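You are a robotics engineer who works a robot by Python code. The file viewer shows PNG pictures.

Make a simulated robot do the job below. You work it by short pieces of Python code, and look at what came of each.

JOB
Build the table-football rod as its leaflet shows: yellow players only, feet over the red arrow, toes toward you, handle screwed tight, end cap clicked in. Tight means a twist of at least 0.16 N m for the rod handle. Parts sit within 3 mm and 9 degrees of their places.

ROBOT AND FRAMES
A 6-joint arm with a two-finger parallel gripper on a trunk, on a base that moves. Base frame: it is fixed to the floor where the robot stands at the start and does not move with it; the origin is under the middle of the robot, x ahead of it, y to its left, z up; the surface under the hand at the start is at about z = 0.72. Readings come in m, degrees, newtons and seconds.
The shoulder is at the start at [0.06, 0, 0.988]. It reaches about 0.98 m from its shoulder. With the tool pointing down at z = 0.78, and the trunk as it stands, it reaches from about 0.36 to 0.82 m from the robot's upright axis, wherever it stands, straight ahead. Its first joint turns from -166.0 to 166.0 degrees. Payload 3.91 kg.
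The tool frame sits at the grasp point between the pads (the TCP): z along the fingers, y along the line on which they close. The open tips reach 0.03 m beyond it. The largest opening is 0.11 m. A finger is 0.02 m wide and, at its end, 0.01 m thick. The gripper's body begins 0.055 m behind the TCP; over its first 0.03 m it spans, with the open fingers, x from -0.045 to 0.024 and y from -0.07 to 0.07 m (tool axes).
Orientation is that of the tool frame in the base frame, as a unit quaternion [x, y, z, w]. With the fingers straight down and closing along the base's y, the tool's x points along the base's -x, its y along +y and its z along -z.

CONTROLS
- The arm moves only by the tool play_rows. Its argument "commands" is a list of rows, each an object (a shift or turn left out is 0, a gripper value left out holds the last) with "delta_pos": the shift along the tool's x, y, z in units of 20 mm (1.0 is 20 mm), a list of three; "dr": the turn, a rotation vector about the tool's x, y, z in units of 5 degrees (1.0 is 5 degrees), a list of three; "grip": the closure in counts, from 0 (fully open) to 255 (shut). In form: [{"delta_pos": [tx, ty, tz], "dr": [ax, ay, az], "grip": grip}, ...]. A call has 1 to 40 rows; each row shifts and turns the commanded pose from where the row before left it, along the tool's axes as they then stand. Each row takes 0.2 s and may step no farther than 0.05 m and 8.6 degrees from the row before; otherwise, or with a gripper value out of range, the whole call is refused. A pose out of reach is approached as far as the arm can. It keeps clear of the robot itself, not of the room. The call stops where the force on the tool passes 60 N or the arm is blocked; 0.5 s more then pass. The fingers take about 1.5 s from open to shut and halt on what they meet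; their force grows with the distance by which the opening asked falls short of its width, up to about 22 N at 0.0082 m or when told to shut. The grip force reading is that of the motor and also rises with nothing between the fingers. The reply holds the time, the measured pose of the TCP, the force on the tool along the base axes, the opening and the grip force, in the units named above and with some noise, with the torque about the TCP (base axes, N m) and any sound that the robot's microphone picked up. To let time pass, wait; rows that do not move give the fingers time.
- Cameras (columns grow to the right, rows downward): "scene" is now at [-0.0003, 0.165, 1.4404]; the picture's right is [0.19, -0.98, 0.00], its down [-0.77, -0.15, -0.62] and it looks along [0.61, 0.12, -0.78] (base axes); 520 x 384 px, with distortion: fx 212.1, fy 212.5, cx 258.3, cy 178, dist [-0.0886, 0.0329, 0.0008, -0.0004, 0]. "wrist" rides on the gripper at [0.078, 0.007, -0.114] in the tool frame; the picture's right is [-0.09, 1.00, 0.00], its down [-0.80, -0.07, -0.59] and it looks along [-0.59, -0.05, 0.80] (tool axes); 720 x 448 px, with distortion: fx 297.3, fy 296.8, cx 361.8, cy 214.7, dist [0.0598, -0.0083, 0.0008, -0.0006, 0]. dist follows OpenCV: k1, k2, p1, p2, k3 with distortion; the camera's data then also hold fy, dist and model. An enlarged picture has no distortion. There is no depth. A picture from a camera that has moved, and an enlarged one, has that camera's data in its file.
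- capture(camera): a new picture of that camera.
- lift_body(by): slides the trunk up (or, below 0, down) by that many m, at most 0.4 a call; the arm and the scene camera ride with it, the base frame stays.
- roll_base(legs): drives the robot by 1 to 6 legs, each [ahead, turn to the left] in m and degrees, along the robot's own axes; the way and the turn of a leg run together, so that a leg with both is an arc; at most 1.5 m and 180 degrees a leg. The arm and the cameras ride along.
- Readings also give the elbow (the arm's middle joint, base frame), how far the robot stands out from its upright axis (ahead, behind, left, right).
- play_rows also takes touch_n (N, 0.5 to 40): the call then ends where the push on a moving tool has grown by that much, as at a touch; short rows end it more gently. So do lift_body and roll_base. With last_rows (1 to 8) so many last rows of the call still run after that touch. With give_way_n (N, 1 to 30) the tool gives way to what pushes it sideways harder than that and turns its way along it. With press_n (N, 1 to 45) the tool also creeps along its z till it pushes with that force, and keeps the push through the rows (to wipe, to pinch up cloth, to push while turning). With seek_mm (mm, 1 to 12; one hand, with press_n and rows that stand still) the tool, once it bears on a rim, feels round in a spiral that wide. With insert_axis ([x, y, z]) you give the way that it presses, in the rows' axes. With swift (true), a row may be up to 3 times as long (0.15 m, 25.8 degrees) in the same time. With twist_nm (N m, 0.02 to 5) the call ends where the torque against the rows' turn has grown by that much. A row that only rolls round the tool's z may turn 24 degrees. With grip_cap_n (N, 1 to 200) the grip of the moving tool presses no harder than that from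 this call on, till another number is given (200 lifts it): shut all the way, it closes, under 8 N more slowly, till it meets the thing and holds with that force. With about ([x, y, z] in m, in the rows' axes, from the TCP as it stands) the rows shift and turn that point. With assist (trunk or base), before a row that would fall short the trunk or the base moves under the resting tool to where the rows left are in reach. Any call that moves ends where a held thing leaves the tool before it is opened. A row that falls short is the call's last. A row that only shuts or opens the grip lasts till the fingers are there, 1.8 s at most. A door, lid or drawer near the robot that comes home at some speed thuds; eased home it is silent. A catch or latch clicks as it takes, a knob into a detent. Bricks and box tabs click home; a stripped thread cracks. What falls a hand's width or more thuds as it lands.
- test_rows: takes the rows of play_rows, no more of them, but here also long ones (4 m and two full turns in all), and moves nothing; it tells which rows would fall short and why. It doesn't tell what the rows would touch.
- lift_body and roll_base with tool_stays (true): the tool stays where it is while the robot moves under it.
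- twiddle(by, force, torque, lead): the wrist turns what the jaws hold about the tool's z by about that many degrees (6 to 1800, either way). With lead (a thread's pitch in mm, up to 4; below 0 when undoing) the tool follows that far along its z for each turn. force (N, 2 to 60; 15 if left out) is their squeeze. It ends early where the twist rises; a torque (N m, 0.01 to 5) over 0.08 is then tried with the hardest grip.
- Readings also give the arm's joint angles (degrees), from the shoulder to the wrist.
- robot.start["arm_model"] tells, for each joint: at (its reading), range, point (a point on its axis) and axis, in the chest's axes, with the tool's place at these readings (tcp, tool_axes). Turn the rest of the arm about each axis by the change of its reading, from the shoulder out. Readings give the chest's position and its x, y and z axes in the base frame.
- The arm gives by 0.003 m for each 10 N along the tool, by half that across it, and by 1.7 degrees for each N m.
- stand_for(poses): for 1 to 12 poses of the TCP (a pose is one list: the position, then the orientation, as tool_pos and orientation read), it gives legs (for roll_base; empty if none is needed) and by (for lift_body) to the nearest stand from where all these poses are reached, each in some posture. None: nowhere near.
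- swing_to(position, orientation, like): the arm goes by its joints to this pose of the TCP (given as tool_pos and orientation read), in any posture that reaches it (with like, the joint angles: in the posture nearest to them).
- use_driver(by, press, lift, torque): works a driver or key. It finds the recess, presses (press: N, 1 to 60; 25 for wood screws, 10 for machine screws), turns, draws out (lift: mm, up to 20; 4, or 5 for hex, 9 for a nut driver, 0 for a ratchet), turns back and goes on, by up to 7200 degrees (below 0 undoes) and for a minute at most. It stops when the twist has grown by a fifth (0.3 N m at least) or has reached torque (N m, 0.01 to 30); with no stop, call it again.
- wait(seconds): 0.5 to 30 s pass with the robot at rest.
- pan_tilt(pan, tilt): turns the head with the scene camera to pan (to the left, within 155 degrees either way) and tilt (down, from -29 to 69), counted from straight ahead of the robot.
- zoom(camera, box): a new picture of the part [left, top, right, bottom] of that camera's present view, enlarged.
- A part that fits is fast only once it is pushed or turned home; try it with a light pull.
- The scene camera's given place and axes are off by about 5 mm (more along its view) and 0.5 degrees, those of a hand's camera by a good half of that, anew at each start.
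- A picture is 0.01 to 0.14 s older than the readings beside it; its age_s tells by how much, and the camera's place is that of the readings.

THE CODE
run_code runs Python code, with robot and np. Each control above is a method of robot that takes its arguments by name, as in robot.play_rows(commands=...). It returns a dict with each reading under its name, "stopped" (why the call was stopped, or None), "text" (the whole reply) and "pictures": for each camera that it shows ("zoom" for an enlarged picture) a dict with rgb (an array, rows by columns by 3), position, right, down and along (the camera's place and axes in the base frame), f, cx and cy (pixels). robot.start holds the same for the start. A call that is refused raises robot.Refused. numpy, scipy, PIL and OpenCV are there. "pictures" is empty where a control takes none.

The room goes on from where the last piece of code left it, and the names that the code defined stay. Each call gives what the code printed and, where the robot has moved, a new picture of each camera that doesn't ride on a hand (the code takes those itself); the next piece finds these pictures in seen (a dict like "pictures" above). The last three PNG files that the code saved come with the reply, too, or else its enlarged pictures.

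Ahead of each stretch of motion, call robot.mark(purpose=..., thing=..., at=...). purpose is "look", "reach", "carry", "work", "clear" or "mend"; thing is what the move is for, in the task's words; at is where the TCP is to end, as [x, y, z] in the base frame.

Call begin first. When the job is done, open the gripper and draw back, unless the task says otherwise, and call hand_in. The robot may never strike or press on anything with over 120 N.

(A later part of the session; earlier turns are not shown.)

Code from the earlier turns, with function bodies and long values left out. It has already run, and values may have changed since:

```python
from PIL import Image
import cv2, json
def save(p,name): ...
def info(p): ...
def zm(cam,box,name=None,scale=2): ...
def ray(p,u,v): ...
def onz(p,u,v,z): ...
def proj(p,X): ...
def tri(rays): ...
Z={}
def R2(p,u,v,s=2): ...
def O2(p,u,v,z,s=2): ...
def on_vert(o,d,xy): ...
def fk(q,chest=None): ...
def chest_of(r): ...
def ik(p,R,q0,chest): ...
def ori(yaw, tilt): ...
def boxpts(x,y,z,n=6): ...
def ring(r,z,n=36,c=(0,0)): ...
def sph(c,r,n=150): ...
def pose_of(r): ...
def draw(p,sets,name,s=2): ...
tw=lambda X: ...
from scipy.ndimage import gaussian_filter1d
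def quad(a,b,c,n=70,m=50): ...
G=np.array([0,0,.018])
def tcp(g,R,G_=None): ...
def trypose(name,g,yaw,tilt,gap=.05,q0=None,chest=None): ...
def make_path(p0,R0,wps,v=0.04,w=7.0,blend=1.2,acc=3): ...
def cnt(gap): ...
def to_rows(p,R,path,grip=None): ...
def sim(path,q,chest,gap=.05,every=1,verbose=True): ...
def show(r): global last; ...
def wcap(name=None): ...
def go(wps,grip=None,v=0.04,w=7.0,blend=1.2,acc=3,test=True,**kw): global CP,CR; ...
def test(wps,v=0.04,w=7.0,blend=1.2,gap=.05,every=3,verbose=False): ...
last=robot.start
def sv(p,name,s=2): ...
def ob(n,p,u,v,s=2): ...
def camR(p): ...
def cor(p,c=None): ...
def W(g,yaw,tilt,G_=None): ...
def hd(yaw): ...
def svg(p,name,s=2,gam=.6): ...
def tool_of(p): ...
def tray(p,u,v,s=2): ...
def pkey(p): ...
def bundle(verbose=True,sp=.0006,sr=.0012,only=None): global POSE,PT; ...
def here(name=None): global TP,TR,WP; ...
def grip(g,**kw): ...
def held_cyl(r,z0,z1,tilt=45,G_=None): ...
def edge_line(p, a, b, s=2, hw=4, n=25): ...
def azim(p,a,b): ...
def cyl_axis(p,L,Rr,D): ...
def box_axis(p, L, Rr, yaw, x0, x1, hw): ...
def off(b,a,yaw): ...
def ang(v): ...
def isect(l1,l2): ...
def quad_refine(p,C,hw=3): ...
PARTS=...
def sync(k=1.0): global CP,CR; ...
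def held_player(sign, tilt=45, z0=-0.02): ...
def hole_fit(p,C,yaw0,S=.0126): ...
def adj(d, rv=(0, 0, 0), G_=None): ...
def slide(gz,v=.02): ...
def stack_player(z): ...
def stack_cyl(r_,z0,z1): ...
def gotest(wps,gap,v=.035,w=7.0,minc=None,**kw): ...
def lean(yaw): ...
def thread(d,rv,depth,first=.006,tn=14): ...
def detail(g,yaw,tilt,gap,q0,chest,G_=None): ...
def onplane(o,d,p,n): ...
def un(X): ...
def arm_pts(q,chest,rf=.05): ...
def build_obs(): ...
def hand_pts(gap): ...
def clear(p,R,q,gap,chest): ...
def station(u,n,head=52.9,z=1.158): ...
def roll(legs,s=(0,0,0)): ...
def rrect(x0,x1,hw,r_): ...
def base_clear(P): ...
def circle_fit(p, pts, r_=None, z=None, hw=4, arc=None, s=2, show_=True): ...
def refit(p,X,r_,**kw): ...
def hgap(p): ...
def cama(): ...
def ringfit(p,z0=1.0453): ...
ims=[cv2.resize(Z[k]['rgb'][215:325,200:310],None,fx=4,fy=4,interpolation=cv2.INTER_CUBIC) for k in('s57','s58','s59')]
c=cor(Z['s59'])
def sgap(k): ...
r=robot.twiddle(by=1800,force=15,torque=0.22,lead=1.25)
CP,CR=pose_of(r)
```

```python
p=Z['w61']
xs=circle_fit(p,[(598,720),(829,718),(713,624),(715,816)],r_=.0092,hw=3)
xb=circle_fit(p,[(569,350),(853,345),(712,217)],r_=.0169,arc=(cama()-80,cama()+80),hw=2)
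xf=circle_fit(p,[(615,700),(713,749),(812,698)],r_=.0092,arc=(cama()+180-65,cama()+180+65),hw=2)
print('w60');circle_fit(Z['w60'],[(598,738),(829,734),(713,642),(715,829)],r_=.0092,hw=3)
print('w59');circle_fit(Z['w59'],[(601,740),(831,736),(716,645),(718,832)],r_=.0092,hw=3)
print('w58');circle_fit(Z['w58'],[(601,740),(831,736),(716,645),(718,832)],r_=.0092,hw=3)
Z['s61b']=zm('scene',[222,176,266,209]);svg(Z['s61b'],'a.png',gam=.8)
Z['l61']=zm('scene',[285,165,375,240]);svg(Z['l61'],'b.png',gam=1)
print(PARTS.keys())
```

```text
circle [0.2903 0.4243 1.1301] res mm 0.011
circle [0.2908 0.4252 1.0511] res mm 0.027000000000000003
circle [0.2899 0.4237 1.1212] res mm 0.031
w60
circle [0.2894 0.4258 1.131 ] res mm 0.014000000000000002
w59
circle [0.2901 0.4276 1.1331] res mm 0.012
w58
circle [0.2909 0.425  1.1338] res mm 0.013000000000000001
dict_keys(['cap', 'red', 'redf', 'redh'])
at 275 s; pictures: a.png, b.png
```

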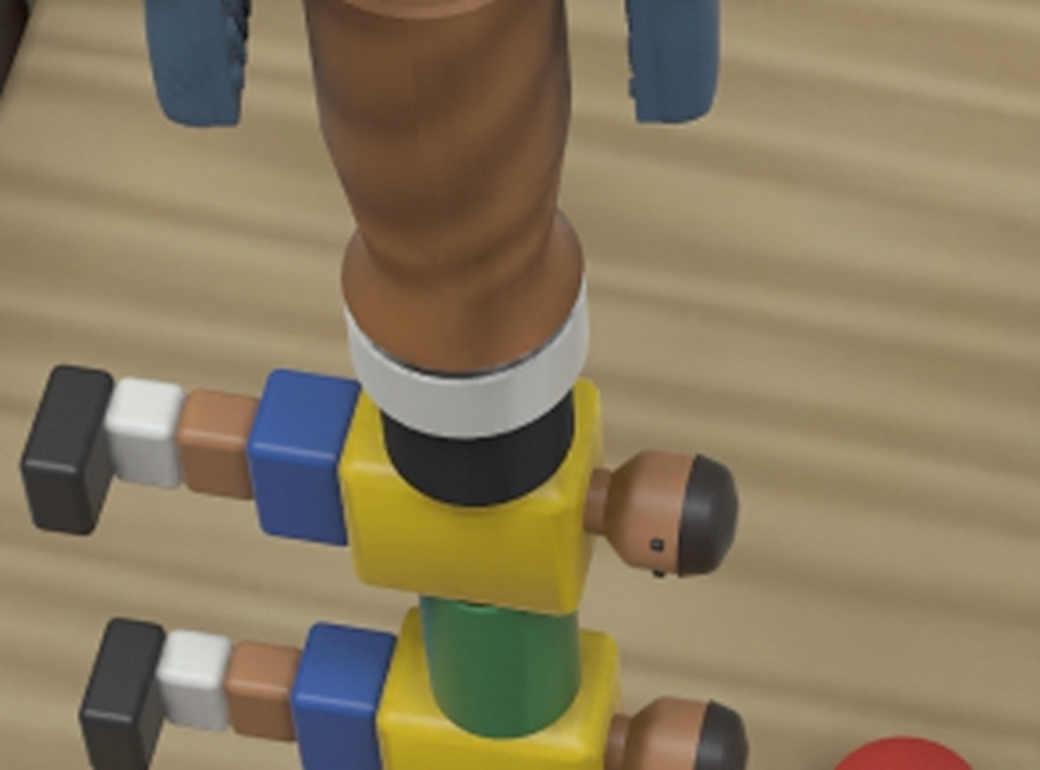

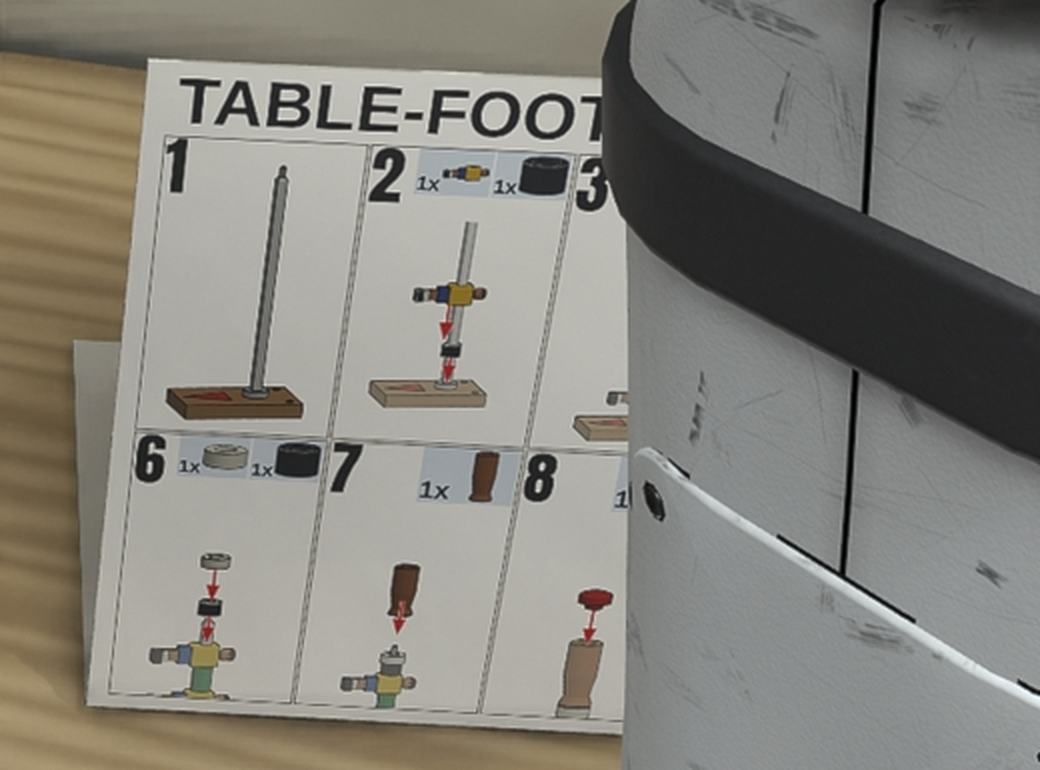

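```python
HELD=np.zeros((0,3));capP=PARTS.pop('cap');stack_cyl(.017,1.044,1.087);stack_cyl(.017,1.087,1.131);build_obs()
ch=chest_of(last);q0=np.array(last['joint angles'])
xc=circle_fit(Z['w61'],[(464,290),(520,340),(573,295)],z=.7375,arc=(cama()+180-80,cama()+180+80),hw=2)
CAP=np.array([.3908,.479,.7335])
for yaw in (-37,0,28,53,80,100,120,143,170,200,233):
    for tilt in (0,-20,20):
        q=q0.copy();q[6]=29.6-(yaw-63.6)+12
        trypose('cap',CAP+[0,0,.008],yaw,tilt,.05,q,ch)
```

```text
circle [0.3921 0.4804 0.0167] res mm 0.026000000000000002
cap -37 0 [-30.  62.   0. 103.  -0.  15. 119.] 0.0 {'leaf': 0.083, 'rod': 0.044, 'parts': 0.204, 'stack': 0.017, 'ltab': 0.162, 'tab': 0.009, 'wall': 0.234}
cap -37 -20 [-22.  62.   0. 108.  84.  19.  29.] 0.0 {'leaf': 0.012, 'rod': 0.06, 'parts': 0.183, 'stack': 0.017, 'ltab': 0.22, 'tab': 0.006, 'wall': 0.234}
cap -37 20 [-37.  66.   0.  94. -28.  36. 152.] 0.0 {'leaf': 0.112, 'rod': 0.015, 'parts': 0.213, 'stack': -0.017, 'ltab': 0.107, 'tab': 0.006, 'wall': 0.234}
cap 0 0 [-30.  62.   0. 103.  -0.  15.  82.] 0.0 {'leaf': 0.08, 'rod': 0.032, 'parts': 0.212, 'stack': 0.02, 'ltab': 0.174, 'tab': 0.009, 'wall': 0.231}
cap 0 -20 [-22.  65.   0.  99.  43.  29.  34.] 0.0 {'leaf': 0.015, 'rod': 0.06, 'parts': 0.185, 'stack': 0.021, 'ltab': 0.22, 'tab': 0.006, 'wall': 0.194}
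cap 0 20 [-39.  64.   0. 103. -57.  24. 145.] 0.0 {'leaf': 0.099, 'rod': -0.016, 'parts': 0.231, 'stack': -0.037, 'ltab': 0.128, 'tab': 0.006, 'wall': 0.247}
cap 28 0 [-30.  62.   0. 103.  -0.  15.  54.] 0.0 {'leaf': 0.07, 'rod': -0.002, 'parts': 0.212, 'stack': 0.001, 'ltab': 0.19, 'tab': 0.009, 'wall': 0.24}
cap 28 -20 [-24.  67.   0.  92.  25.  37.  26.] 0.0 {'leaf': 0.043, 'rod': 0.051, 'parts': 0.185, 'stack': 0.036, 'ltab': 0.202, 'tab': 0.006, 'wall': 0.171}
cap 28 20 [-38.  62.   0. 110. -94.  18. 155.] 0.0 {'leaf': 0.084, 'rod': -0.019, 'parts': 0.226, 'stack': -0.031, 'ltab': 0.173, 'tab': 0.006, 'wall': 0.263}
cap 53 0 [-30.  62.   0. 103.  -0.  15.  29.] 0.0 {'leaf': 0.075, 'rod': 0.014, 'parts': 0.205, 'stack': 0.001, 'ltab': 0.195, 'tab': 0.009, 'wall': 0.24}
cap 53 -20 [-26.  68.   0.  88.  12.  43.  15.] 0.0 {'leaf': 0.072, 'rod': 0.051, 'parts': 0.184, 'stack': 0.033, 'ltab': 0.195, 'tab': 0.006, 'wall': 0.164}
cap 53 20 [-35.  61.   0. 114.  43. -16. -10.] 0.0 {'leaf': 0.076, 'rod': -0.003, 'parts': 0.214, 'stack': -0.032, 'ltab': 0.195, 'tab': 0.006, 'wall': 0.273}
cap 80 0 [-30.  62.   0. 103.  -0.  15.   2.] 0.0 {'leaf': 0.071, 'rod': 0.048, 'parts': 0.199, 'stack': 0.02, 'ltab': 0.19, 'tab': 0.009, 'wall': 0.24}
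cap 80 -20 [-30.  69.   0.  86.   1.  45.   1.] 0.0 {'leaf': 0.091, 'rod': 0.06, 'parts': 0.189, 'stack': 0.026, 'ltab': 0.177, 'tab': 0.006, 'wall': 0.172}
cap 80 20 [-31.  61.   0. 116.   3. -17.  -1.] 0.0 {'leaf': 0.055, 'rod': 0.026, 'parts': 0.209, 'stack': 0.002, 'ltab': 0.203, 'tab': 0.006, 'wall': 0.262}
cap 100 0 [-30.  62.   0. 103.  -0.  15. -18.] 0.0 {'leaf': 0.072, 'rod': 0.045, 'parts': 0.204, 'stack': 0.02, 'ltab': 0.195, 'tab': 0.009, 'wall': 0.233}
cap 100 -20 [-32.  68.   0.  87.  -7.  44.  -9.] 0.0 {'leaf': 0.093, 'rod': 0.054, 'parts': 0.204, 'stack': 0.017, 'ltab': 0.172, 'tab': 0.006, 'wall': 0.188}
cap 100 20 [-27.  61.   0. 115. -25. -17.   5.] 0.0 {'leaf': 0.05, 'rod': 0.044, 'parts': 0.204, 'stack': 0.012, 'ltab': 0.215, 'tab': 0.006, 'wall': 0.251}
cap 120 0 [-30.  62.   0. 103.  -0.  15. -38.] 0.0 {'leaf': 0.044, 'rod': 0.048, 'parts': 0.199, 'stack': 0.017, 'ltab': 0.203, 'tab': 0.009, 'wall': 0.229}
cap 120 -20 [-35.  68.   0.  89. -16.  41. -19.] 0.0 {'leaf': 0.084, 'rod': 0.036, 'parts': 0.209, 'stack': 0.001, 'ltab': 0.172, 'tab': 0.006, 'wall': 0.211}
cap 120 20 [-24.  62.   0. 113. -57. -16.  14.] 0.0 {'leaf': 0.015, 'rod': 0.049, 'parts': 0.189, 'stack': 0.016, 'ltab': 0.23, 'tab': 0.006, 'wall': 0.24}
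cap 143 0 [-30.  62.   0. 103.  -0.  15. -61.] 0.0 {'leaf': 0.022, 'rod': 0.044, 'parts': 0.204, 'stack': 0.017, 'ltab': 0.206, 'tab': 0.009, 'wall': 0.234}
cap 143 -20 [-37.  66.   0.  94. -28.  36. -28.] 0.0 {'leaf': 0.076, 'rod': 0.015, 'parts': 0.213, 'stack': -0.017, 'ltab': 0.172, 'tab': 0.006, 'wall': 0.234}
cap 143 20 [ -22.   62.    0.  108.   84.   19. -151.] 0.0 {'leaf': 0.001, 'rod': 0.06, 'parts': 0.183, 'stack': 0.017, 'ltab': 0.235, 'tab': 0.006, 'wall': 0.234}
cap 170 0 [-30.  62.   0. 103.  -0.  15. -88.] 0.0 {'leaf': 0.032, 'rod': 0.048, 'parts': 0.199, 'stack': 0.019, 'ltab': 0.204, 'tab': 0.009, 'wall': 0.229}
cap 170 -20 [-39.  64.   0. 100. -47.  27. -35.] 0.0 {'leaf': 0.075, 'rod': -0.009, 'parts': 0.225, 'stack': -0.033, 'ltab': 0.174, 'tab': 0.006, 'wall': 0.241}
cap 170 20 [ -21.   64.    0.  102.   51.   26. -145.] 0.0 {'leaf': 0.008, 'rod': 0.075, 'parts': 0.147, 'stack': 0.016, 'ltab': 0.228, 'tab': 0.006, 'wall': 0.206}
cap 200 0 [ -30.   62.    0.  103.   -0.   15. -118.] 0.0 {'leaf': 0.071, 'rod': 0.048, 'parts': 0.19, 'stack': 0.031, 'ltab': 0.191, 'tab': 0.009, 'wall': 0.199}
cap 200 -20 [-38.  62.   0. 108. -82.  19. -29.] 0.0 {'leaf': 0.083, 'rod': -0.022, 'parts': 0.231, 'stack': -0.034, 'ltab': 0.175, 'tab': 0.006, 'wall': 0.245}
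cap 200 20 [ -23.   66.    0.   94.   29.   35. -151.] 0.0 {'leaf': 0.035, 'rod': 0.087, 'parts': 0.134, 'stack': 0.032, 'ltab': 0.206, 'tab': 0.006, 'wall': 0.162}
cap 233 0 [ -30.   62.    0.  103.   -0.   15. -151.] 0.0 {'leaf': 0.075, 'rod': 0.048, 'parts': 0.205, 'stack': 0.031, 'ltab': 0.195, 'tab': 0.009, 'wall': 0.181}
cap 233 -20 [ -33.   61.    0.  115.   25.  -18. -172.] 0.074 {'leaf': 0.076, 'rod': -0.003, 'parts': 0.214, 'stack': -0.019, 'ltab': 0.195, 'tab': 0.006, 'wall': 0.235}
cap 233 20 [ -26.   68.    0.   88.   12.   43. -165.] 0.0 {'leaf': 0.072, 'rod': 0.082, 'parts': 0.174, 'stack': 0.04, 'ltab': 0.195, 'tab': 0.006, 'wall': 0.138}
at 275 s; pictures: none, as the robot has not moved
```

```python
for yaw in (55,64,72,80):
    for tilt in (-8,-12,-15):
        q=q0.copy();trypose('cap',CAP+[0,0,.008],yaw,tilt,.05,q,ch)
YC,TC=60,-15
g0=CP+CR@G
wps=[W(g0+.045*hd(55)+[0,0,.02],62,-4),W(np.r_[CAP[:2]+.02*hd(30)[:2],1.08],YC,TC),W(np.r_[CAP[:2]+.012*hd(20)[:2],.88],YC,TC),W(CAP+[0,0,.045],YC,TC)]
test(wps,v=.035,gap=.0506,every=1,verbose=True)
Z['c61']=zm('scene',[246,200,276,222]);svg(Z['c61'],'a.png',gam=.8)
```

```text
cap 55 -8 [-29.  64.   0.  97.   8.  26.  18.] 0.0 {'leaf': 0.075, 'rod': 0.026, 'parts': 0.196, 'stack': 0.004, 'ltab': 0.194, 'tab': 0.008, 'wall': 0.209}
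cap 55 -12 [-28.  65.   0.  94.  10.  32.  16.] 0.0 {'leaf': 0.076, 'rod': 0.033, 'parts': 0.192, 'stack': 0.011, 'ltab': 0.193, 'tab': 0.007, 'wall': 0.194}
cap 55 -15 [-27.  66.   0.  92.  10.  36.  15.] 0.0 {'leaf': 0.077, 'rod': 0.04, 'parts': 0.189, 'stack': 0.019, 'ltab': 0.193, 'tab': 0.007, 'wall': 0.183}
cap 64 -8 [-29.  64.   0.  97.   5.  27.  12.] 0.0 {'leaf': 0.075, 'rod': 0.035, 'parts': 0.194, 'stack': 0.006, 'ltab': 0.189, 'tab': 0.008, 'wall': 0.21}
cap 64 -12 [-29.  65.   0.  94.   6.  33.  11.] 0.0 {'leaf': 0.078, 'rod': 0.04, 'parts': 0.19, 'stack': 0.013, 'ltab': 0.188, 'tab': 0.007, 'wall': 0.195}
cap 64 -15 [-28.  66.   0.  91.   7.  37.  10.] 0.0 {'leaf': 0.08, 'rod': 0.045, 'parts': 0.188, 'stack': 0.019, 'ltab': 0.188, 'tab': 0.007, 'wall': 0.184}
cap 72 -8 [-30.  64.   0.  97.   3.  27.   7.] 0.0 {'leaf': 0.077, 'rod': 0.043, 'parts': 0.194, 'stack': 0.012, 'ltab': 0.187, 'tab': 0.008, 'wall': 0.211}
cap 72 -12 [-29.  65.   0.  94.   4.  33.   6.] 0.0 {'leaf': 0.081, 'rod': 0.046, 'parts': 0.191, 'stack': 0.016, 'ltab': 0.185, 'tab': 0.007, 'wall': 0.197}
cap 72 -15 [-29.  66.   0.  91.   4.  38.   6.] 0.0 {'leaf': 0.085, 'rod': 0.05, 'parts': 0.189, 'stack': 0.022, 'ltab': 0.184, 'tab': 0.007, 'wall': 0.186}
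cap 80 -8 [-30.  64.   0.  97.   1.  27.   2.] 0.0 {'leaf': 0.081, 'rod': 0.052, 'parts': 0.195, 'stack': 0.02, 'ltab': 0.186, 'tab': 0.008, 'wall': 0.213}
cap 80 -12 [-30.  65.   0.  93.   1.  33.   1.] 0.0 {'leaf': 0.086, 'rod': 0.053, 'parts': 0.193, 'stack': 0.022, 'ltab': 0.183, 'tab': 0.007, 'wall': 0.199}
cap 80 -15 [-30.  66.   0.  91.   1.  38.   1.] 0.0 {'leaf': 0.091, 'rod': 0.055, 'parts': 0.192, 'stack': 0.026, 'ltab': 0.181, 'tab': 0.007, 'wall': 0.189}
0 [0.297 0.434 1.129] [-41.  16.   0. 112.   1.  53.  29.] 0.0 {'leaf': 0.226, 'rod': 0.036, 'parts': 0.474, 'stack': 0.007, 'ltab': 0.342, 'tab': 0.379, 'wall': 0.327}
1 [0.309 0.449 1.136] [-39.  18.   0. 108.   2.  57.  27.] 0.0 {'leaf': 0.218, 'rod': 0.044, 'parts': 0.469, 'stack': 0.01, 'ltab': 0.348, 'tab': 0.385, 'wall': 0.302}
2 [0.332 0.467 1.136] [-36.  21.   0. 104.   3.  61.  25.] 0.0 {'leaf': 0.2, 'rod': 0.055, 'parts': 0.452, 'stack': 0.027, 'ltab': 0.351, 'tab': 0.385, 'wall': 0.266}
3 [0.359 0.477 1.124] [-32.  25.   0. 100.   4.  63.  21.] 0.0 {'leaf': 0.171, 'rod': 0.064, 'parts': 0.426, 'stack': 0.047, 'ltab': 0.349, 'tab': 0.372, 'wall': 0.23}
4 [0.386 0.485 1.109] [-29.  29.   0.  97.   5.  66.  18.] 0.0 {'leaf': 0.142, 'rod': 0.079, 'parts': 0.398, 'stack': 0.068, 'ltab': 0.346, 'tab': 0.357, 'wall': 0.195}
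5 [0.405 0.491 1.088] [-27.  32.   0.  94.   5.  67.  16.] 0.0 {'leaf': 0.116, 'rod': 0.093, 'parts': 0.371, 'stack': 0.085, 'ltab': 0.337, 'tab': 0.336, 'wall': 0.171}
6 [0.409 0.492 1.058] [-26.  35.   0.  95.   5.  64.  16.] 0.0 {'leaf': 0.097, 'rod': 0.096, 'parts': 0.344, 'stack': 0.08, 'ltab': 0.317, 'tab': 0.306, 'wall': 0.167}
7 [0.408 0.491 1.026] [-27.  38.   0.  96.   5.  61.  15.] 0.0 {'leaf': 0.089, 'rod': 0.095, 'parts': 0.318, 'stack': 0.06, 'ltab': 0.294, 'tab': 0.274, 'wall': 0.168}
8 [0.407 0.49  0.993] [-27.  40.   0.  97.   6.  57.  15.] 0.0 {'leaf': 0.082, 'rod': 0.085, 'parts': 0.294, 'stack': 0.049, 'ltab': 0.273, 'tab': 0.241, 'wall': 0.169}
9 [0.406 0.489 0.96 ] [-27.  44.   0.  98.   6.  53.  15.] 0.0 {'leaf': 0.07, 'rod': 0.066, 'parts': 0.272, 'stack': 0.048, 'ltab': 0.255, 'tab': 0.208, 'wall': 0.17}
10 [0.405 0.488 0.927] [-27.  47.   0.  98.   6.  50.  14.] 0.0 {'leaf': 0.066, 'rod': 0.056, 'parts': 0.252, 'stack': 0.047, 'ltab': 0.24, 'tab': 0.175, 'wall': 0.172}
11 [0.403 0.487 0.894] [-27.  50.   0.  97.   7.  47.  14.] 0.0 {'leaf': 0.067, 'rod': 0.053, 'parts': 0.236, 'stack': 0.036, 'ltab': 0.228, 'tab': 0.142, 'wall': 0.174}
12 [0.4   0.486 0.861] [-27.  54.   0.  97.   7.  44.  14.] 0.0 {'leaf': 0.069, 'rod': 0.05, 'parts': 0.225, 'stack': 0.025, 'ltab': 0.22, 'tab': 0.109, 'wall': 0.177}
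13 [0.397 0.484 0.829] [-28.  58.   0.  96.   8.  41.  13.] 0.0 {'leaf': 0.071, 'rod': 0.046, 'parts': 0.217, 'stack': 0.022, 'ltab': 0.206, 'tab': 0.077, 'wall': 0.18}
14 [0.394 0.483 0.807] [-28.  60.   0.  95.   8.  39.  13.] 0.0 {'leaf': 0.073, 'rod': 0.043, 'parts': 0.207, 'stack': 0.02, 'ltab': 0.198, 'tab': 0.055, 'wall': 0.182}
15 [0.393 0.483 0.796] [-28.  62.   0.  94.   8.  39.  13.] 0.0 {'leaf': 0.074, 'rod': 0.042, 'parts': 0.203, 'stack': 0.018, 'ltab': 0.195, 'tab': 0.044, 'wall': 0.183}
rows 16 min clear {'leaf': 0.066, 'rod': 0.036, 'parts': 0.203, 'stack': 0.007, 'ltab': 0.195, 'tab': 0.044, 'wall': 0.167} max joint step 4.7 ik err 0.0 end q [-28.  62.   0.  94.   8.  39.  13.]
every row is in reach
at 275 s; pictures: scene, a.png
```

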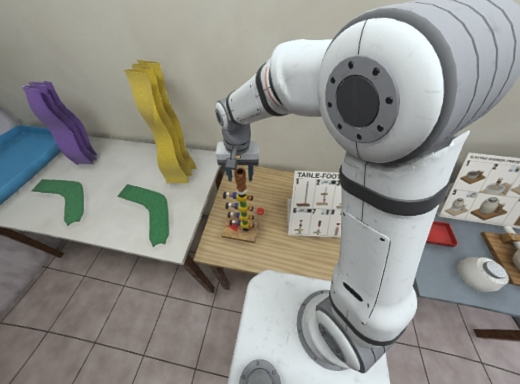

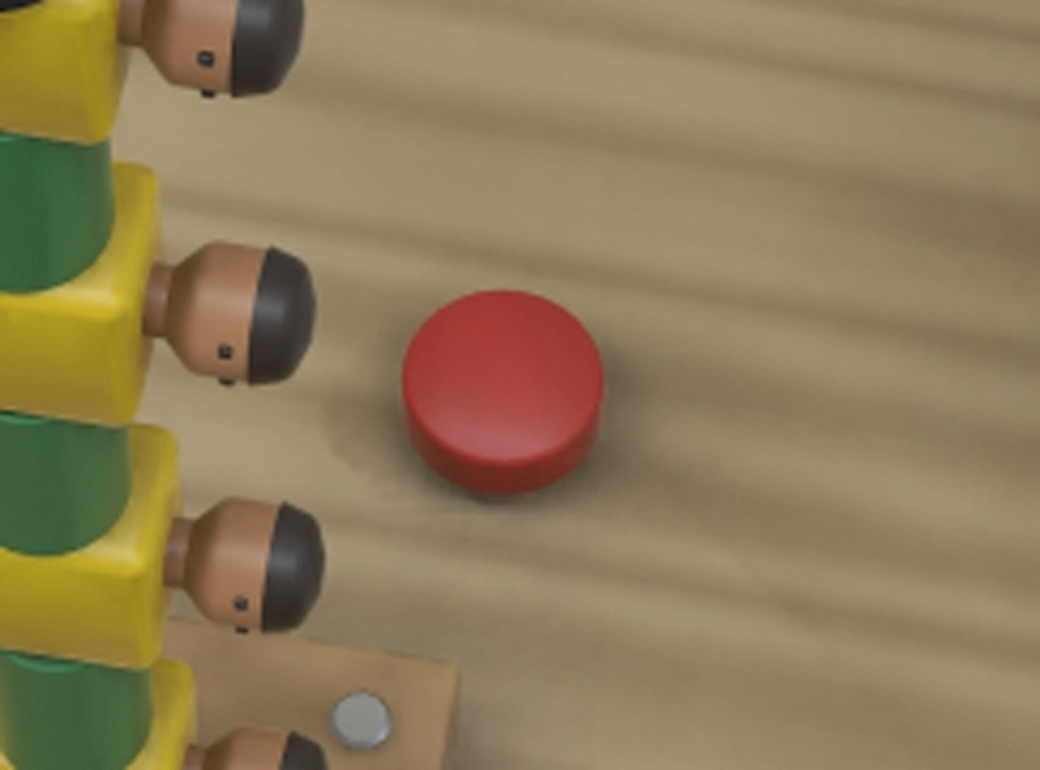

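```python
YC,TC=82,-15
wps=[W(g0+.045*hd(60)+[0,0,.015],65,-3),W(np.r_[CAP[:2]+.012*hd(40)[:2],1.08],YC-4,TC),W(np.r_[CAP[:2]+.010*hd(20)[:2],.88],YC,TC),W(CAP+[0,0,.04],YC,TC)]
test(wps,v=.035,gap=.0506,every=2,verbose=True)
robot.mark(purpose='reach',thing='end cap',at=list(W(CAP+[0,0,.009],YC,TC)[0]))
r=gotest(wps,.0506,v=.035,minc=.018)
here()
Z['w62']=zm('wrist',[235,75,495,237]);svg(Z['w62'],'a.png',gam=.8)
Z['s62']=zm('scene',[236,186,286,223]);svg(Z['s62'],'b.png',gam=.8)
```

```text
0 [0.296 0.435 1.128] [-41.  16.   0. 112.   1.  53.  29.] 0.0 {'leaf': 0.226, 'rod': 0.036, 'parts': 0.473, 'stack': 0.007, 'ltab': 0.341, 'tab': 0.378, 'wall': 0.327}
2 [0.33  0.468 1.131] [-36.  21.   0. 104.   2.  60.  20.] 0.0 {'leaf': 0.198, 'rod': 0.05, 'parts': 0.449, 'stack': 0.026, 'ltab': 0.346, 'tab': 0.38, 'wall': 0.268}
4 [0.383 0.486 1.104] [-31.  29.   0.  96.   1.  67.   7.] 0.0 {'leaf': 0.141, 'rod': 0.069, 'parts': 0.393, 'stack': 0.059, 'ltab': 0.341, 'tab': 0.352, 'wall': 0.199}
6 [0.401 0.49  1.051] [-29.  36.   0.  95.   1.  64.   2.] 0.0 {'leaf': 0.101, 'rod': 0.081, 'parts': 0.339, 'stack': 0.069, 'ltab': 0.309, 'tab': 0.298, 'wall': 0.178}
8 [0.401 0.489 0.986] [-29.  41.   0.  97.   0.  57.   1.] 0.0 {'leaf': 0.088, 'rod': 0.075, 'parts': 0.289, 'stack': 0.057, 'ltab': 0.268, 'tab': 0.233, 'wall': 0.179}
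10 [0.401 0.488 0.921] [-29.  48.   0.  97.  -0.  50.  -0.] 0.0 {'leaf': 0.072, 'rod': 0.066, 'parts': 0.247, 'stack': 0.057, 'ltab': 0.238, 'tab': 0.168, 'wall': 0.181}
12 [0.397 0.486 0.856] [-30.  55.   0.  96.  -0.  44.  -0.] 0.0 {'leaf': 0.073, 'rod': 0.063, 'parts': 0.22, 'stack': 0.033, 'ltab': 0.211, 'tab': 0.104, 'wall': 0.185}
14 [0.392 0.484 0.802] [-30.  61.   0.  94.   0.  40.   0.] 0.0 {'leaf': 0.083, 'rod': 0.058, 'parts': 0.209, 'stack': 0.028, 'ltab': 0.188, 'tab': 0.05, 'wall': 0.189}
15 [0.391 0.484 0.791] [-30.  62.   0.  93.   0.  40.   0.] 0.0 {'leaf': 0.086, 'rod': 0.057, 'parts': 0.205, 'stack': 0.027, 'ltab': 0.185, 'tab': 0.039, 'wall': 0.19}
rows 16 min clear {'leaf': 0.071, 'rod': 0.036, 'parts': 0.205, 'stack': 0.007, 'ltab': 0.185, 'tab': 0.039, 'wall': 0.178} max joint step 7.1 ik err 0.0 end q [-30.  62.   0.  93.   0.  40.   0.]
every row is in reach
rows 16 min clear {'leaf': 0.071, 'rod': 0.036, 'parts': 0.205, 'stack': 0.007, 'ltab': 0.185, 'tab': 0.039, 'wall': 0.178} max joint step 7.1 ik err 0.0 end q [-30.  62.   0.  93.   0.  40.   0.]
every row is in reach
{'stopped': None, 'time_s': 278.6, 'tool_pos': [0.3898, 0.484, 0.7894], 'orientation': [-0.652, 0.746, -0.085, -0.102], 'contact_force': [0.8, 0.4, 0.5], 'moment': [0.03, 0.01, 0.01], 'finger_gap': 0.0506, 'finger_force': 0.1, 'joint angles': [-30.2, 62.6, 0.0, 92.8, 0.5, 39.8, -0.5], 'chest position': [0.2864, -0.0661, 1.1578]} {"joints allow a turn about the tool's z of": [170.0, -170.0]}
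rows 16 err mm [-1.6  0.4 -1.5] deg [-0.21  0.39  0.26]
cam-based err mm [-1.59  1.41 -0.38] deg [-0.04  0.19  0.08] G [0.3892 0.4804 0.7731]
at 279 s; pictures: scene, a.png, b.png
```

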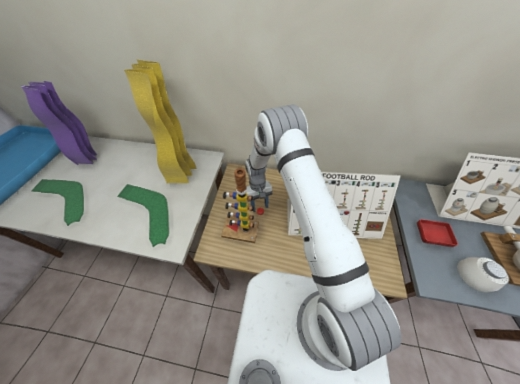

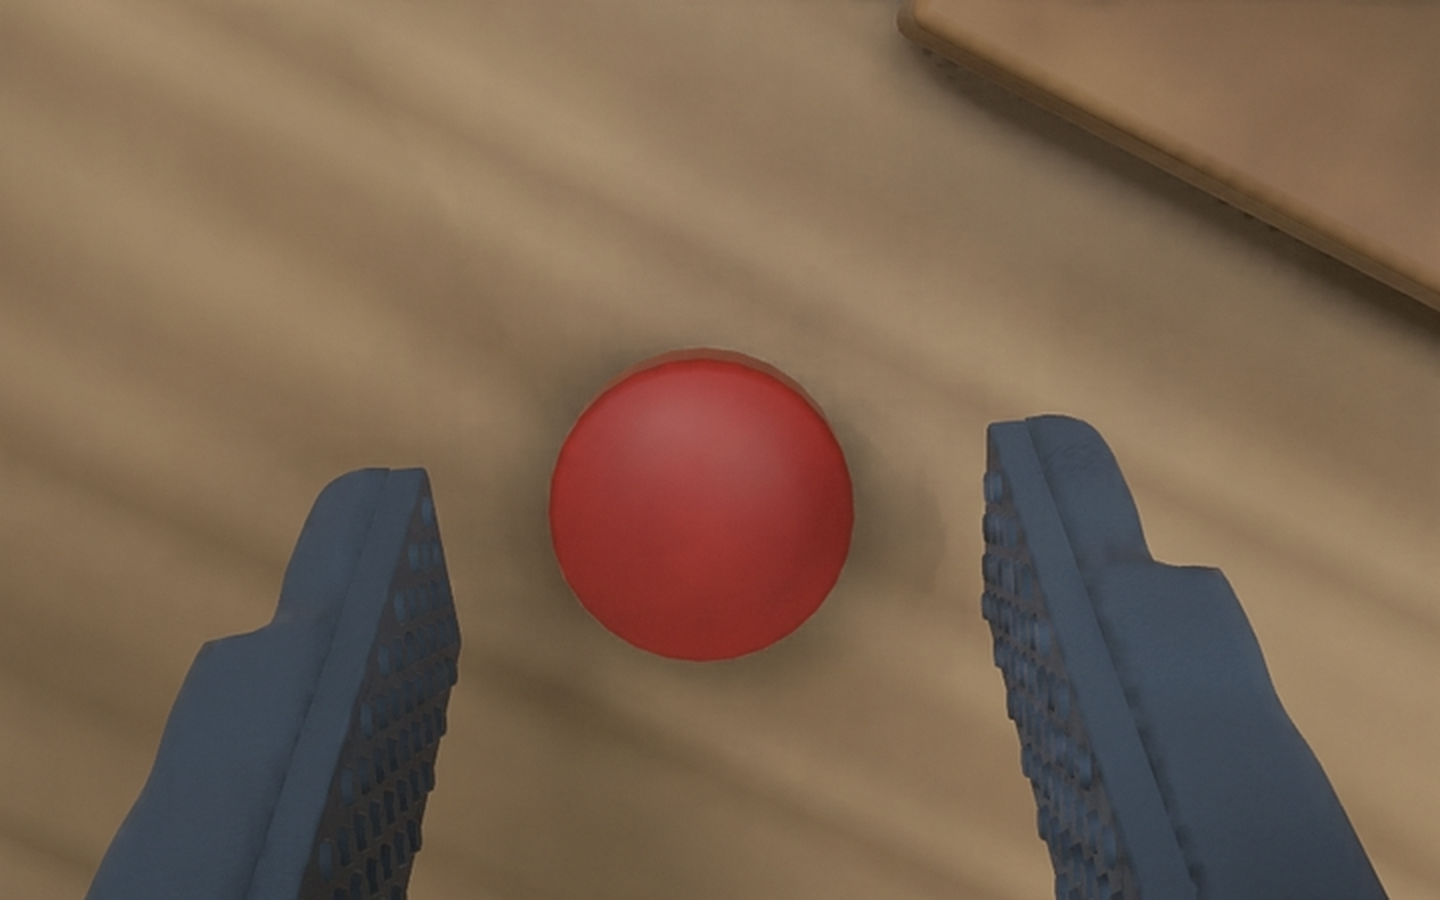

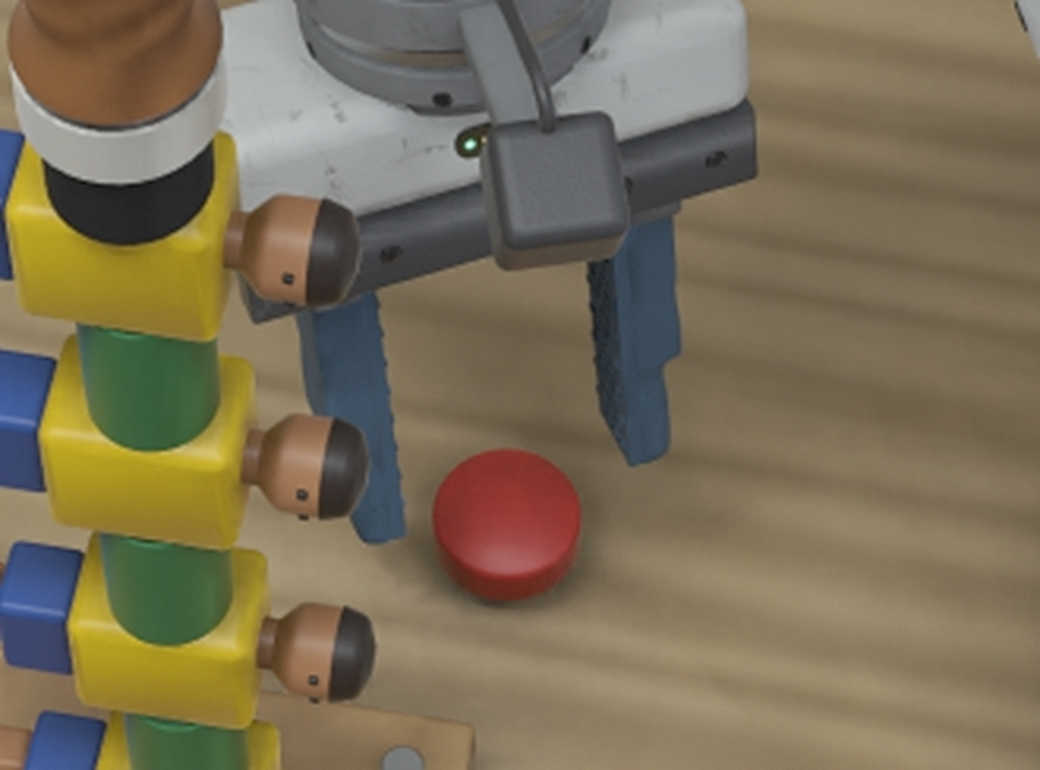

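```python
p=Z['w62']
xc=circle_fit(p,[(551,510),(853,510),(702,661),(702,359)],z=.738,arc=(cama()+180-100,cama()+180+100),hw=2)
xc2=circle_fit(p,[(551,510),(853,510),(702,661),(702,359)],r_=.017,arc=(cama()+180-100,cama()+180+100),hw=2)
Gc=np.array([0,0,.025])
d=np.r_[xc[:2],.7345]-(TP+TR@Gc);print(d)
r=go([adj(np.r_[d[:2],d[2]*.5]),adj(d)],v=.01,acc=2,grip=cnt(.046));here()
Z['w63']=p=zm('wrist',[235,75,495,237]);svg(p,'a.png',gam=.8)
xc3=refit(p,np.r_[xc[:2],.738],xc[2],arc=(cama()+180-100,cama()+180+100),hw=12)
xc3=refit(p,xc3,xc[2],arc=(cama()+180-100,cama()+180+100),hw=3)
print('cap top rel Gc',(xc3-(TP+TR@Gc))*1000);off(xc3[:2],(TP+TR@Gc)[:2],YC)
Z['s63']=zm('scene',[236,186,286,223]);svg(Z['s63'],'b.png',gam=.8)
```

```text
circle [0.3908 0.4804 0.0168] res mm 0.024
circle [0.391  0.4808 0.7361] res mm 0.024
[ 0.002   0.0018 -0.0319]
{'stopped': None, 'time_s': 279.9, 'tool_pos': [0.3923, 0.4863, 0.7589], 'orientation': [-0.653, 0.746, -0.085, -0.102], 'contact_force': [0.1, 0.4, -0.2], 'moment': [-0.01, 0.0, 0.02], 'finger_gap': 0.0455, 'finger_force': 0.1, 'joint angles': [-30.0, 66.8, 0.0, 90.0, 0.5, 38.5, -0.6], 'chest position': [0.2863, -0.0662, 1.1578]} {"joints allow a turn about the tool's z of": [170.0, -170.0]}
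rows 5 err mm [-1.1  0.9 -0.1] deg [-0.2   0.4   0.35]
cam-based err mm [-0.75  1.66 -0.09] deg [0.   0.29 0.19] G [0.3919 0.4824 0.7415]
circle [0.3915 0.4803 0.7378] res mm 0.03
circle [0.3915 0.4803 0.7378] res mm 0.031
cap top rel Gc [-0.1958 -0.3743  3.0337]
offset fwd -0.40 left 0.14 mm
at 280 s; pictures: scene, a.png, b.png
```

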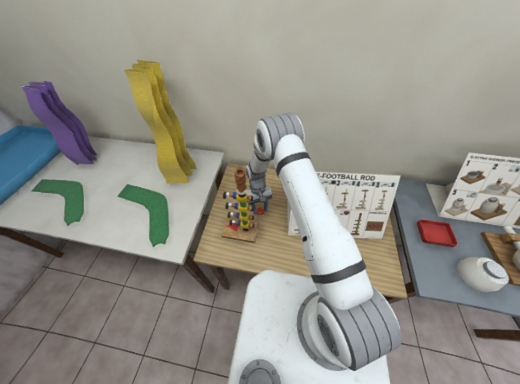

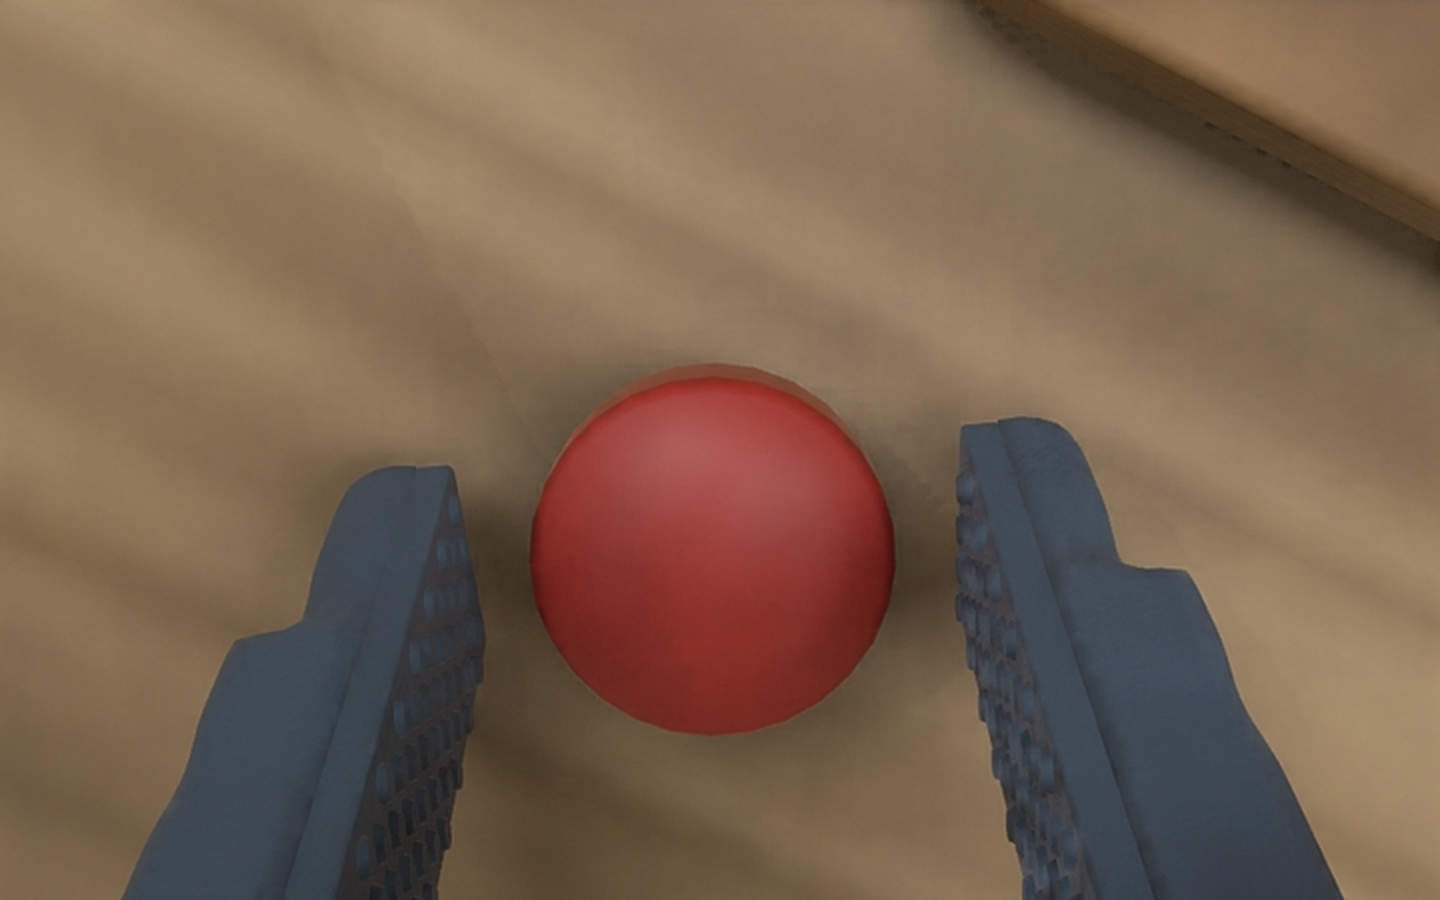

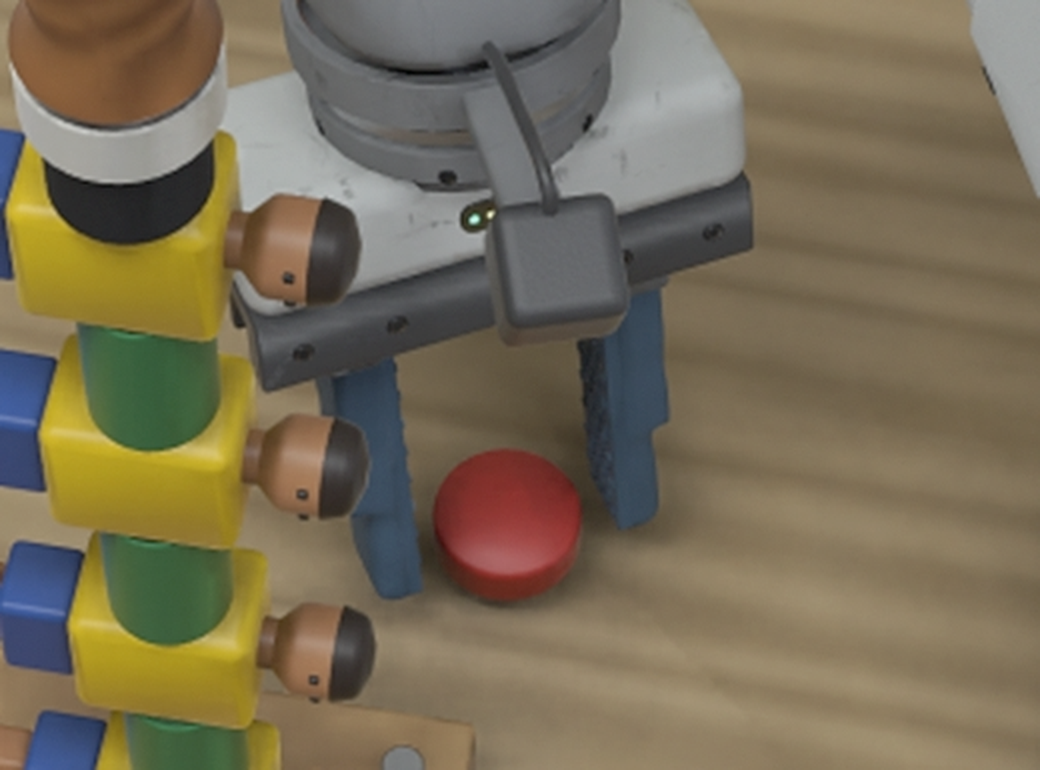

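```python
r=grip(255);here();Rg=TR.copy()
Z['w64']=p=zm('wrist',[235,75,495,237])
xc4=refit(p,xc3,xc[2],arc=(cama()+180-70,cama()+180+70),hw=4);capT=TR.T@(xc4-TP);print('cap top in tool',capT,'Gc z',(TP+TR@Gc)[2])
assert .029<r['finger_gap']<.036
HELD=np.vstack([held_cyl(.017,-.006,.006,TC,Gc),held_cyl(.009,-.0145,-.006,TC,Gc)])
SO=np.array([.2904,.4251])
hov=np.r_[SO+.028*hd(55)[:2],1.157]
wps=[W(np.r_[CAP[:2]+.002*hd(20)[:2],.78],YC,TC,Gc),W(np.r_[CAP[:2]+.008*hd(20)[:2],.88],YC,TC,Gc),W(np.r_[CAP[:2]+[-.008,.004],1.08],YC,TC,Gc),W(np.r_[SO+.075*hd(42)[:2],1.16],YC,TC,Gc),W(hov,YC,TC,Gc)]
test(wps,v=.035,gap=.033,every=2,verbose=True)
robot.mark(purpose='carry',thing='end cap',at=list(W(np.r_[SO,1.142],YC,TC,Gc)[0]))
r=gotest(wps,.033,v=.035,minc=.015)
here()
Z['w65']=zm('wrist',[235,75,495,237]);svg(Z['w65'],'a.png',gam=.8)
Z['s65']=zm('scene',[216,155,266,192]);svg(Z['s65'],'b.png',gam=.8)
```

```text
{'stopped': None, 'time_s': 280.9, 'tool_pos': [0.3922, 0.4863, 0.7584], 'orientation': [-0.653, 0.746, -0.085, -0.102], 'contact_force': [-0.2, -0.4, -0.5], 'moment': [-0.05, 0.0, 0.04], 'finger_gap': 0.032, 'finger_force': 22.0, 'joint angles': [-30.0, 66.8, 0.0, 89.9, 0.5, 38.5, -0.6], 'chest position': [0.2864, -0.066, 1.1578]} {'mean force': [0.07, -0.16, 0.05], "joints allow a turn about the tool's z of": [170.0, -170.0]}
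cam-based err mm [-0.79  1.66 -0.53] deg [-0.04  0.31  0.19] G [0.3919 0.4824 0.7411]
circle [0.3913 0.4796 0.7386] res mm 0.032
cap top in tool [0.0021 0.0002 0.0211] Gc z 0.7343470292061144
0 [0.393 0.486 0.771] [-30.  65.   0.  91.   0.  39.   0.] 0.0 {'leaf': 0.09, 'rod': 0.059, 'parts': 0.194, 'stack': 0.029, 'ltab': 0.182, 'tab': 0.011, 'wall': 0.187}
2 [0.395 0.487 0.828] [-30.  58.   0.  94.  -0.  42.  -0.] 0.0 {'leaf': 0.079, 'rod': 0.06, 'parts': 0.221, 'stack': 0.031, 'ltab': 0.197, 'tab': 0.069, 'wall': 0.185}
4 [0.398 0.488 0.897] [-30.  50.   0.  97.  -0.  48.  -0.] 0.0 {'leaf': 0.073, 'rod': 0.064, 'parts': 0.244, 'stack': 0.042, 'ltab': 0.233, 'tab': 0.138, 'wall': 0.183}
6 [0.394 0.489 0.965] [-30.  43.   0.  97.  -0.  55.   0.] 0.0 {'leaf': 0.089, 'rod': 0.07, 'parts': 0.286, 'stack': 0.052, 'ltab': 0.26, 'tab': 0.206, 'wall': 0.184}
8 [0.389 0.489 1.034] [-30.  37.   0.  96.   0.  62.   0.] 0.0 {'leaf': 0.116, 'rod': 0.073, 'parts': 0.338, 'stack': 0.059, 'ltab': 0.298, 'tab': 0.275, 'wall': 0.187}
10 [0.381 0.489 1.102] [-31.  31.   0.  94.   0.  70.   1.] 0.0 {'leaf': 0.149, 'rod': 0.072, 'parts': 0.397, 'stack': 0.062, 'ltab': 0.344, 'tab': 0.343, 'wall': 0.192}
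12 [0.355 0.483 1.164] [-34.  26.   0.  92.   1.  77.   4.] 0.0 {'leaf': 0.208, 'rod': 0.086, 'parts': 0.463, 'stack': 0.04, 'ltab': 0.385, 'tab': 0.404, 'wall': 0.213}
14 [0.317 0.461 1.182] [-38.  22.   0.  95.   2.  78.   7.] 0.0 {'leaf': 0.246, 'rod': 0.078, 'parts': 0.501, 'stack': 0.017, 'ltab': 0.392, 'tab': 0.422, 'wall': 0.253}
15 [0.307 0.454 1.181] [-39.  21.   0.  96.   2.  77.   8.] 0.0 {'leaf': 0.253, 'rod': 0.075, 'parts': 0.507, 'stack': 0.012, 'ltab': 0.39, 'tab': 0.422, 'wall': 0.264}
rows 16 min clear {'leaf': 0.073, 'rod': 0.059, 'parts': 0.194, 'stack': 0.012, 'ltab': 0.182, 'tab': 0.011, 'wall': 0.183} max joint step 4.1 ik err 0.0 end q [-39.  21.   0.  96.   2.  77.   8.]
every row is in reach
rows 16 min clear {'leaf': 0.073, 'rod': 0.059, 'parts': 0.194, 'stack': 0.012, 'ltab': 0.182, 'tab': 0.011, 'wall': 0.183} max joint step 4.1 ik err 0.0 end q [-39.  21.   0.  96.   2.  77.   8.]
every row is in reach
{'stopped': None, 'time_s': 284.6, 'tool_pos': [0.3061, 0.455, 1.1796], 'orientation': [-0.653, 0.746, -0.085, -0.102], 'contact_force': [0.2, 0.6, 0.4], 'moment': [-0.02, -0.01, -0.01], 'finger_gap': 0.032, 'finger_force': 22.3, 'joint angles': [-38.8, 21.5, 0.0, 96.2, 2.7, 77.3, 7.7], 'chest position': [0.2863, -0.066, 1.1578]} {"joints allow a turn about the tool's z of": [160.0, -180.0]}
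rows 16 err mm [-1.3  0.6 -1.5] deg [-0.2   0.4   0.35]
cam-based err mm [-0.07  2.13 -0.75] deg [-0.17  0.28  0.29] G [0.3066 0.4519 1.163 ]
at 285 s; pictures: scene, a.png, b.png
```

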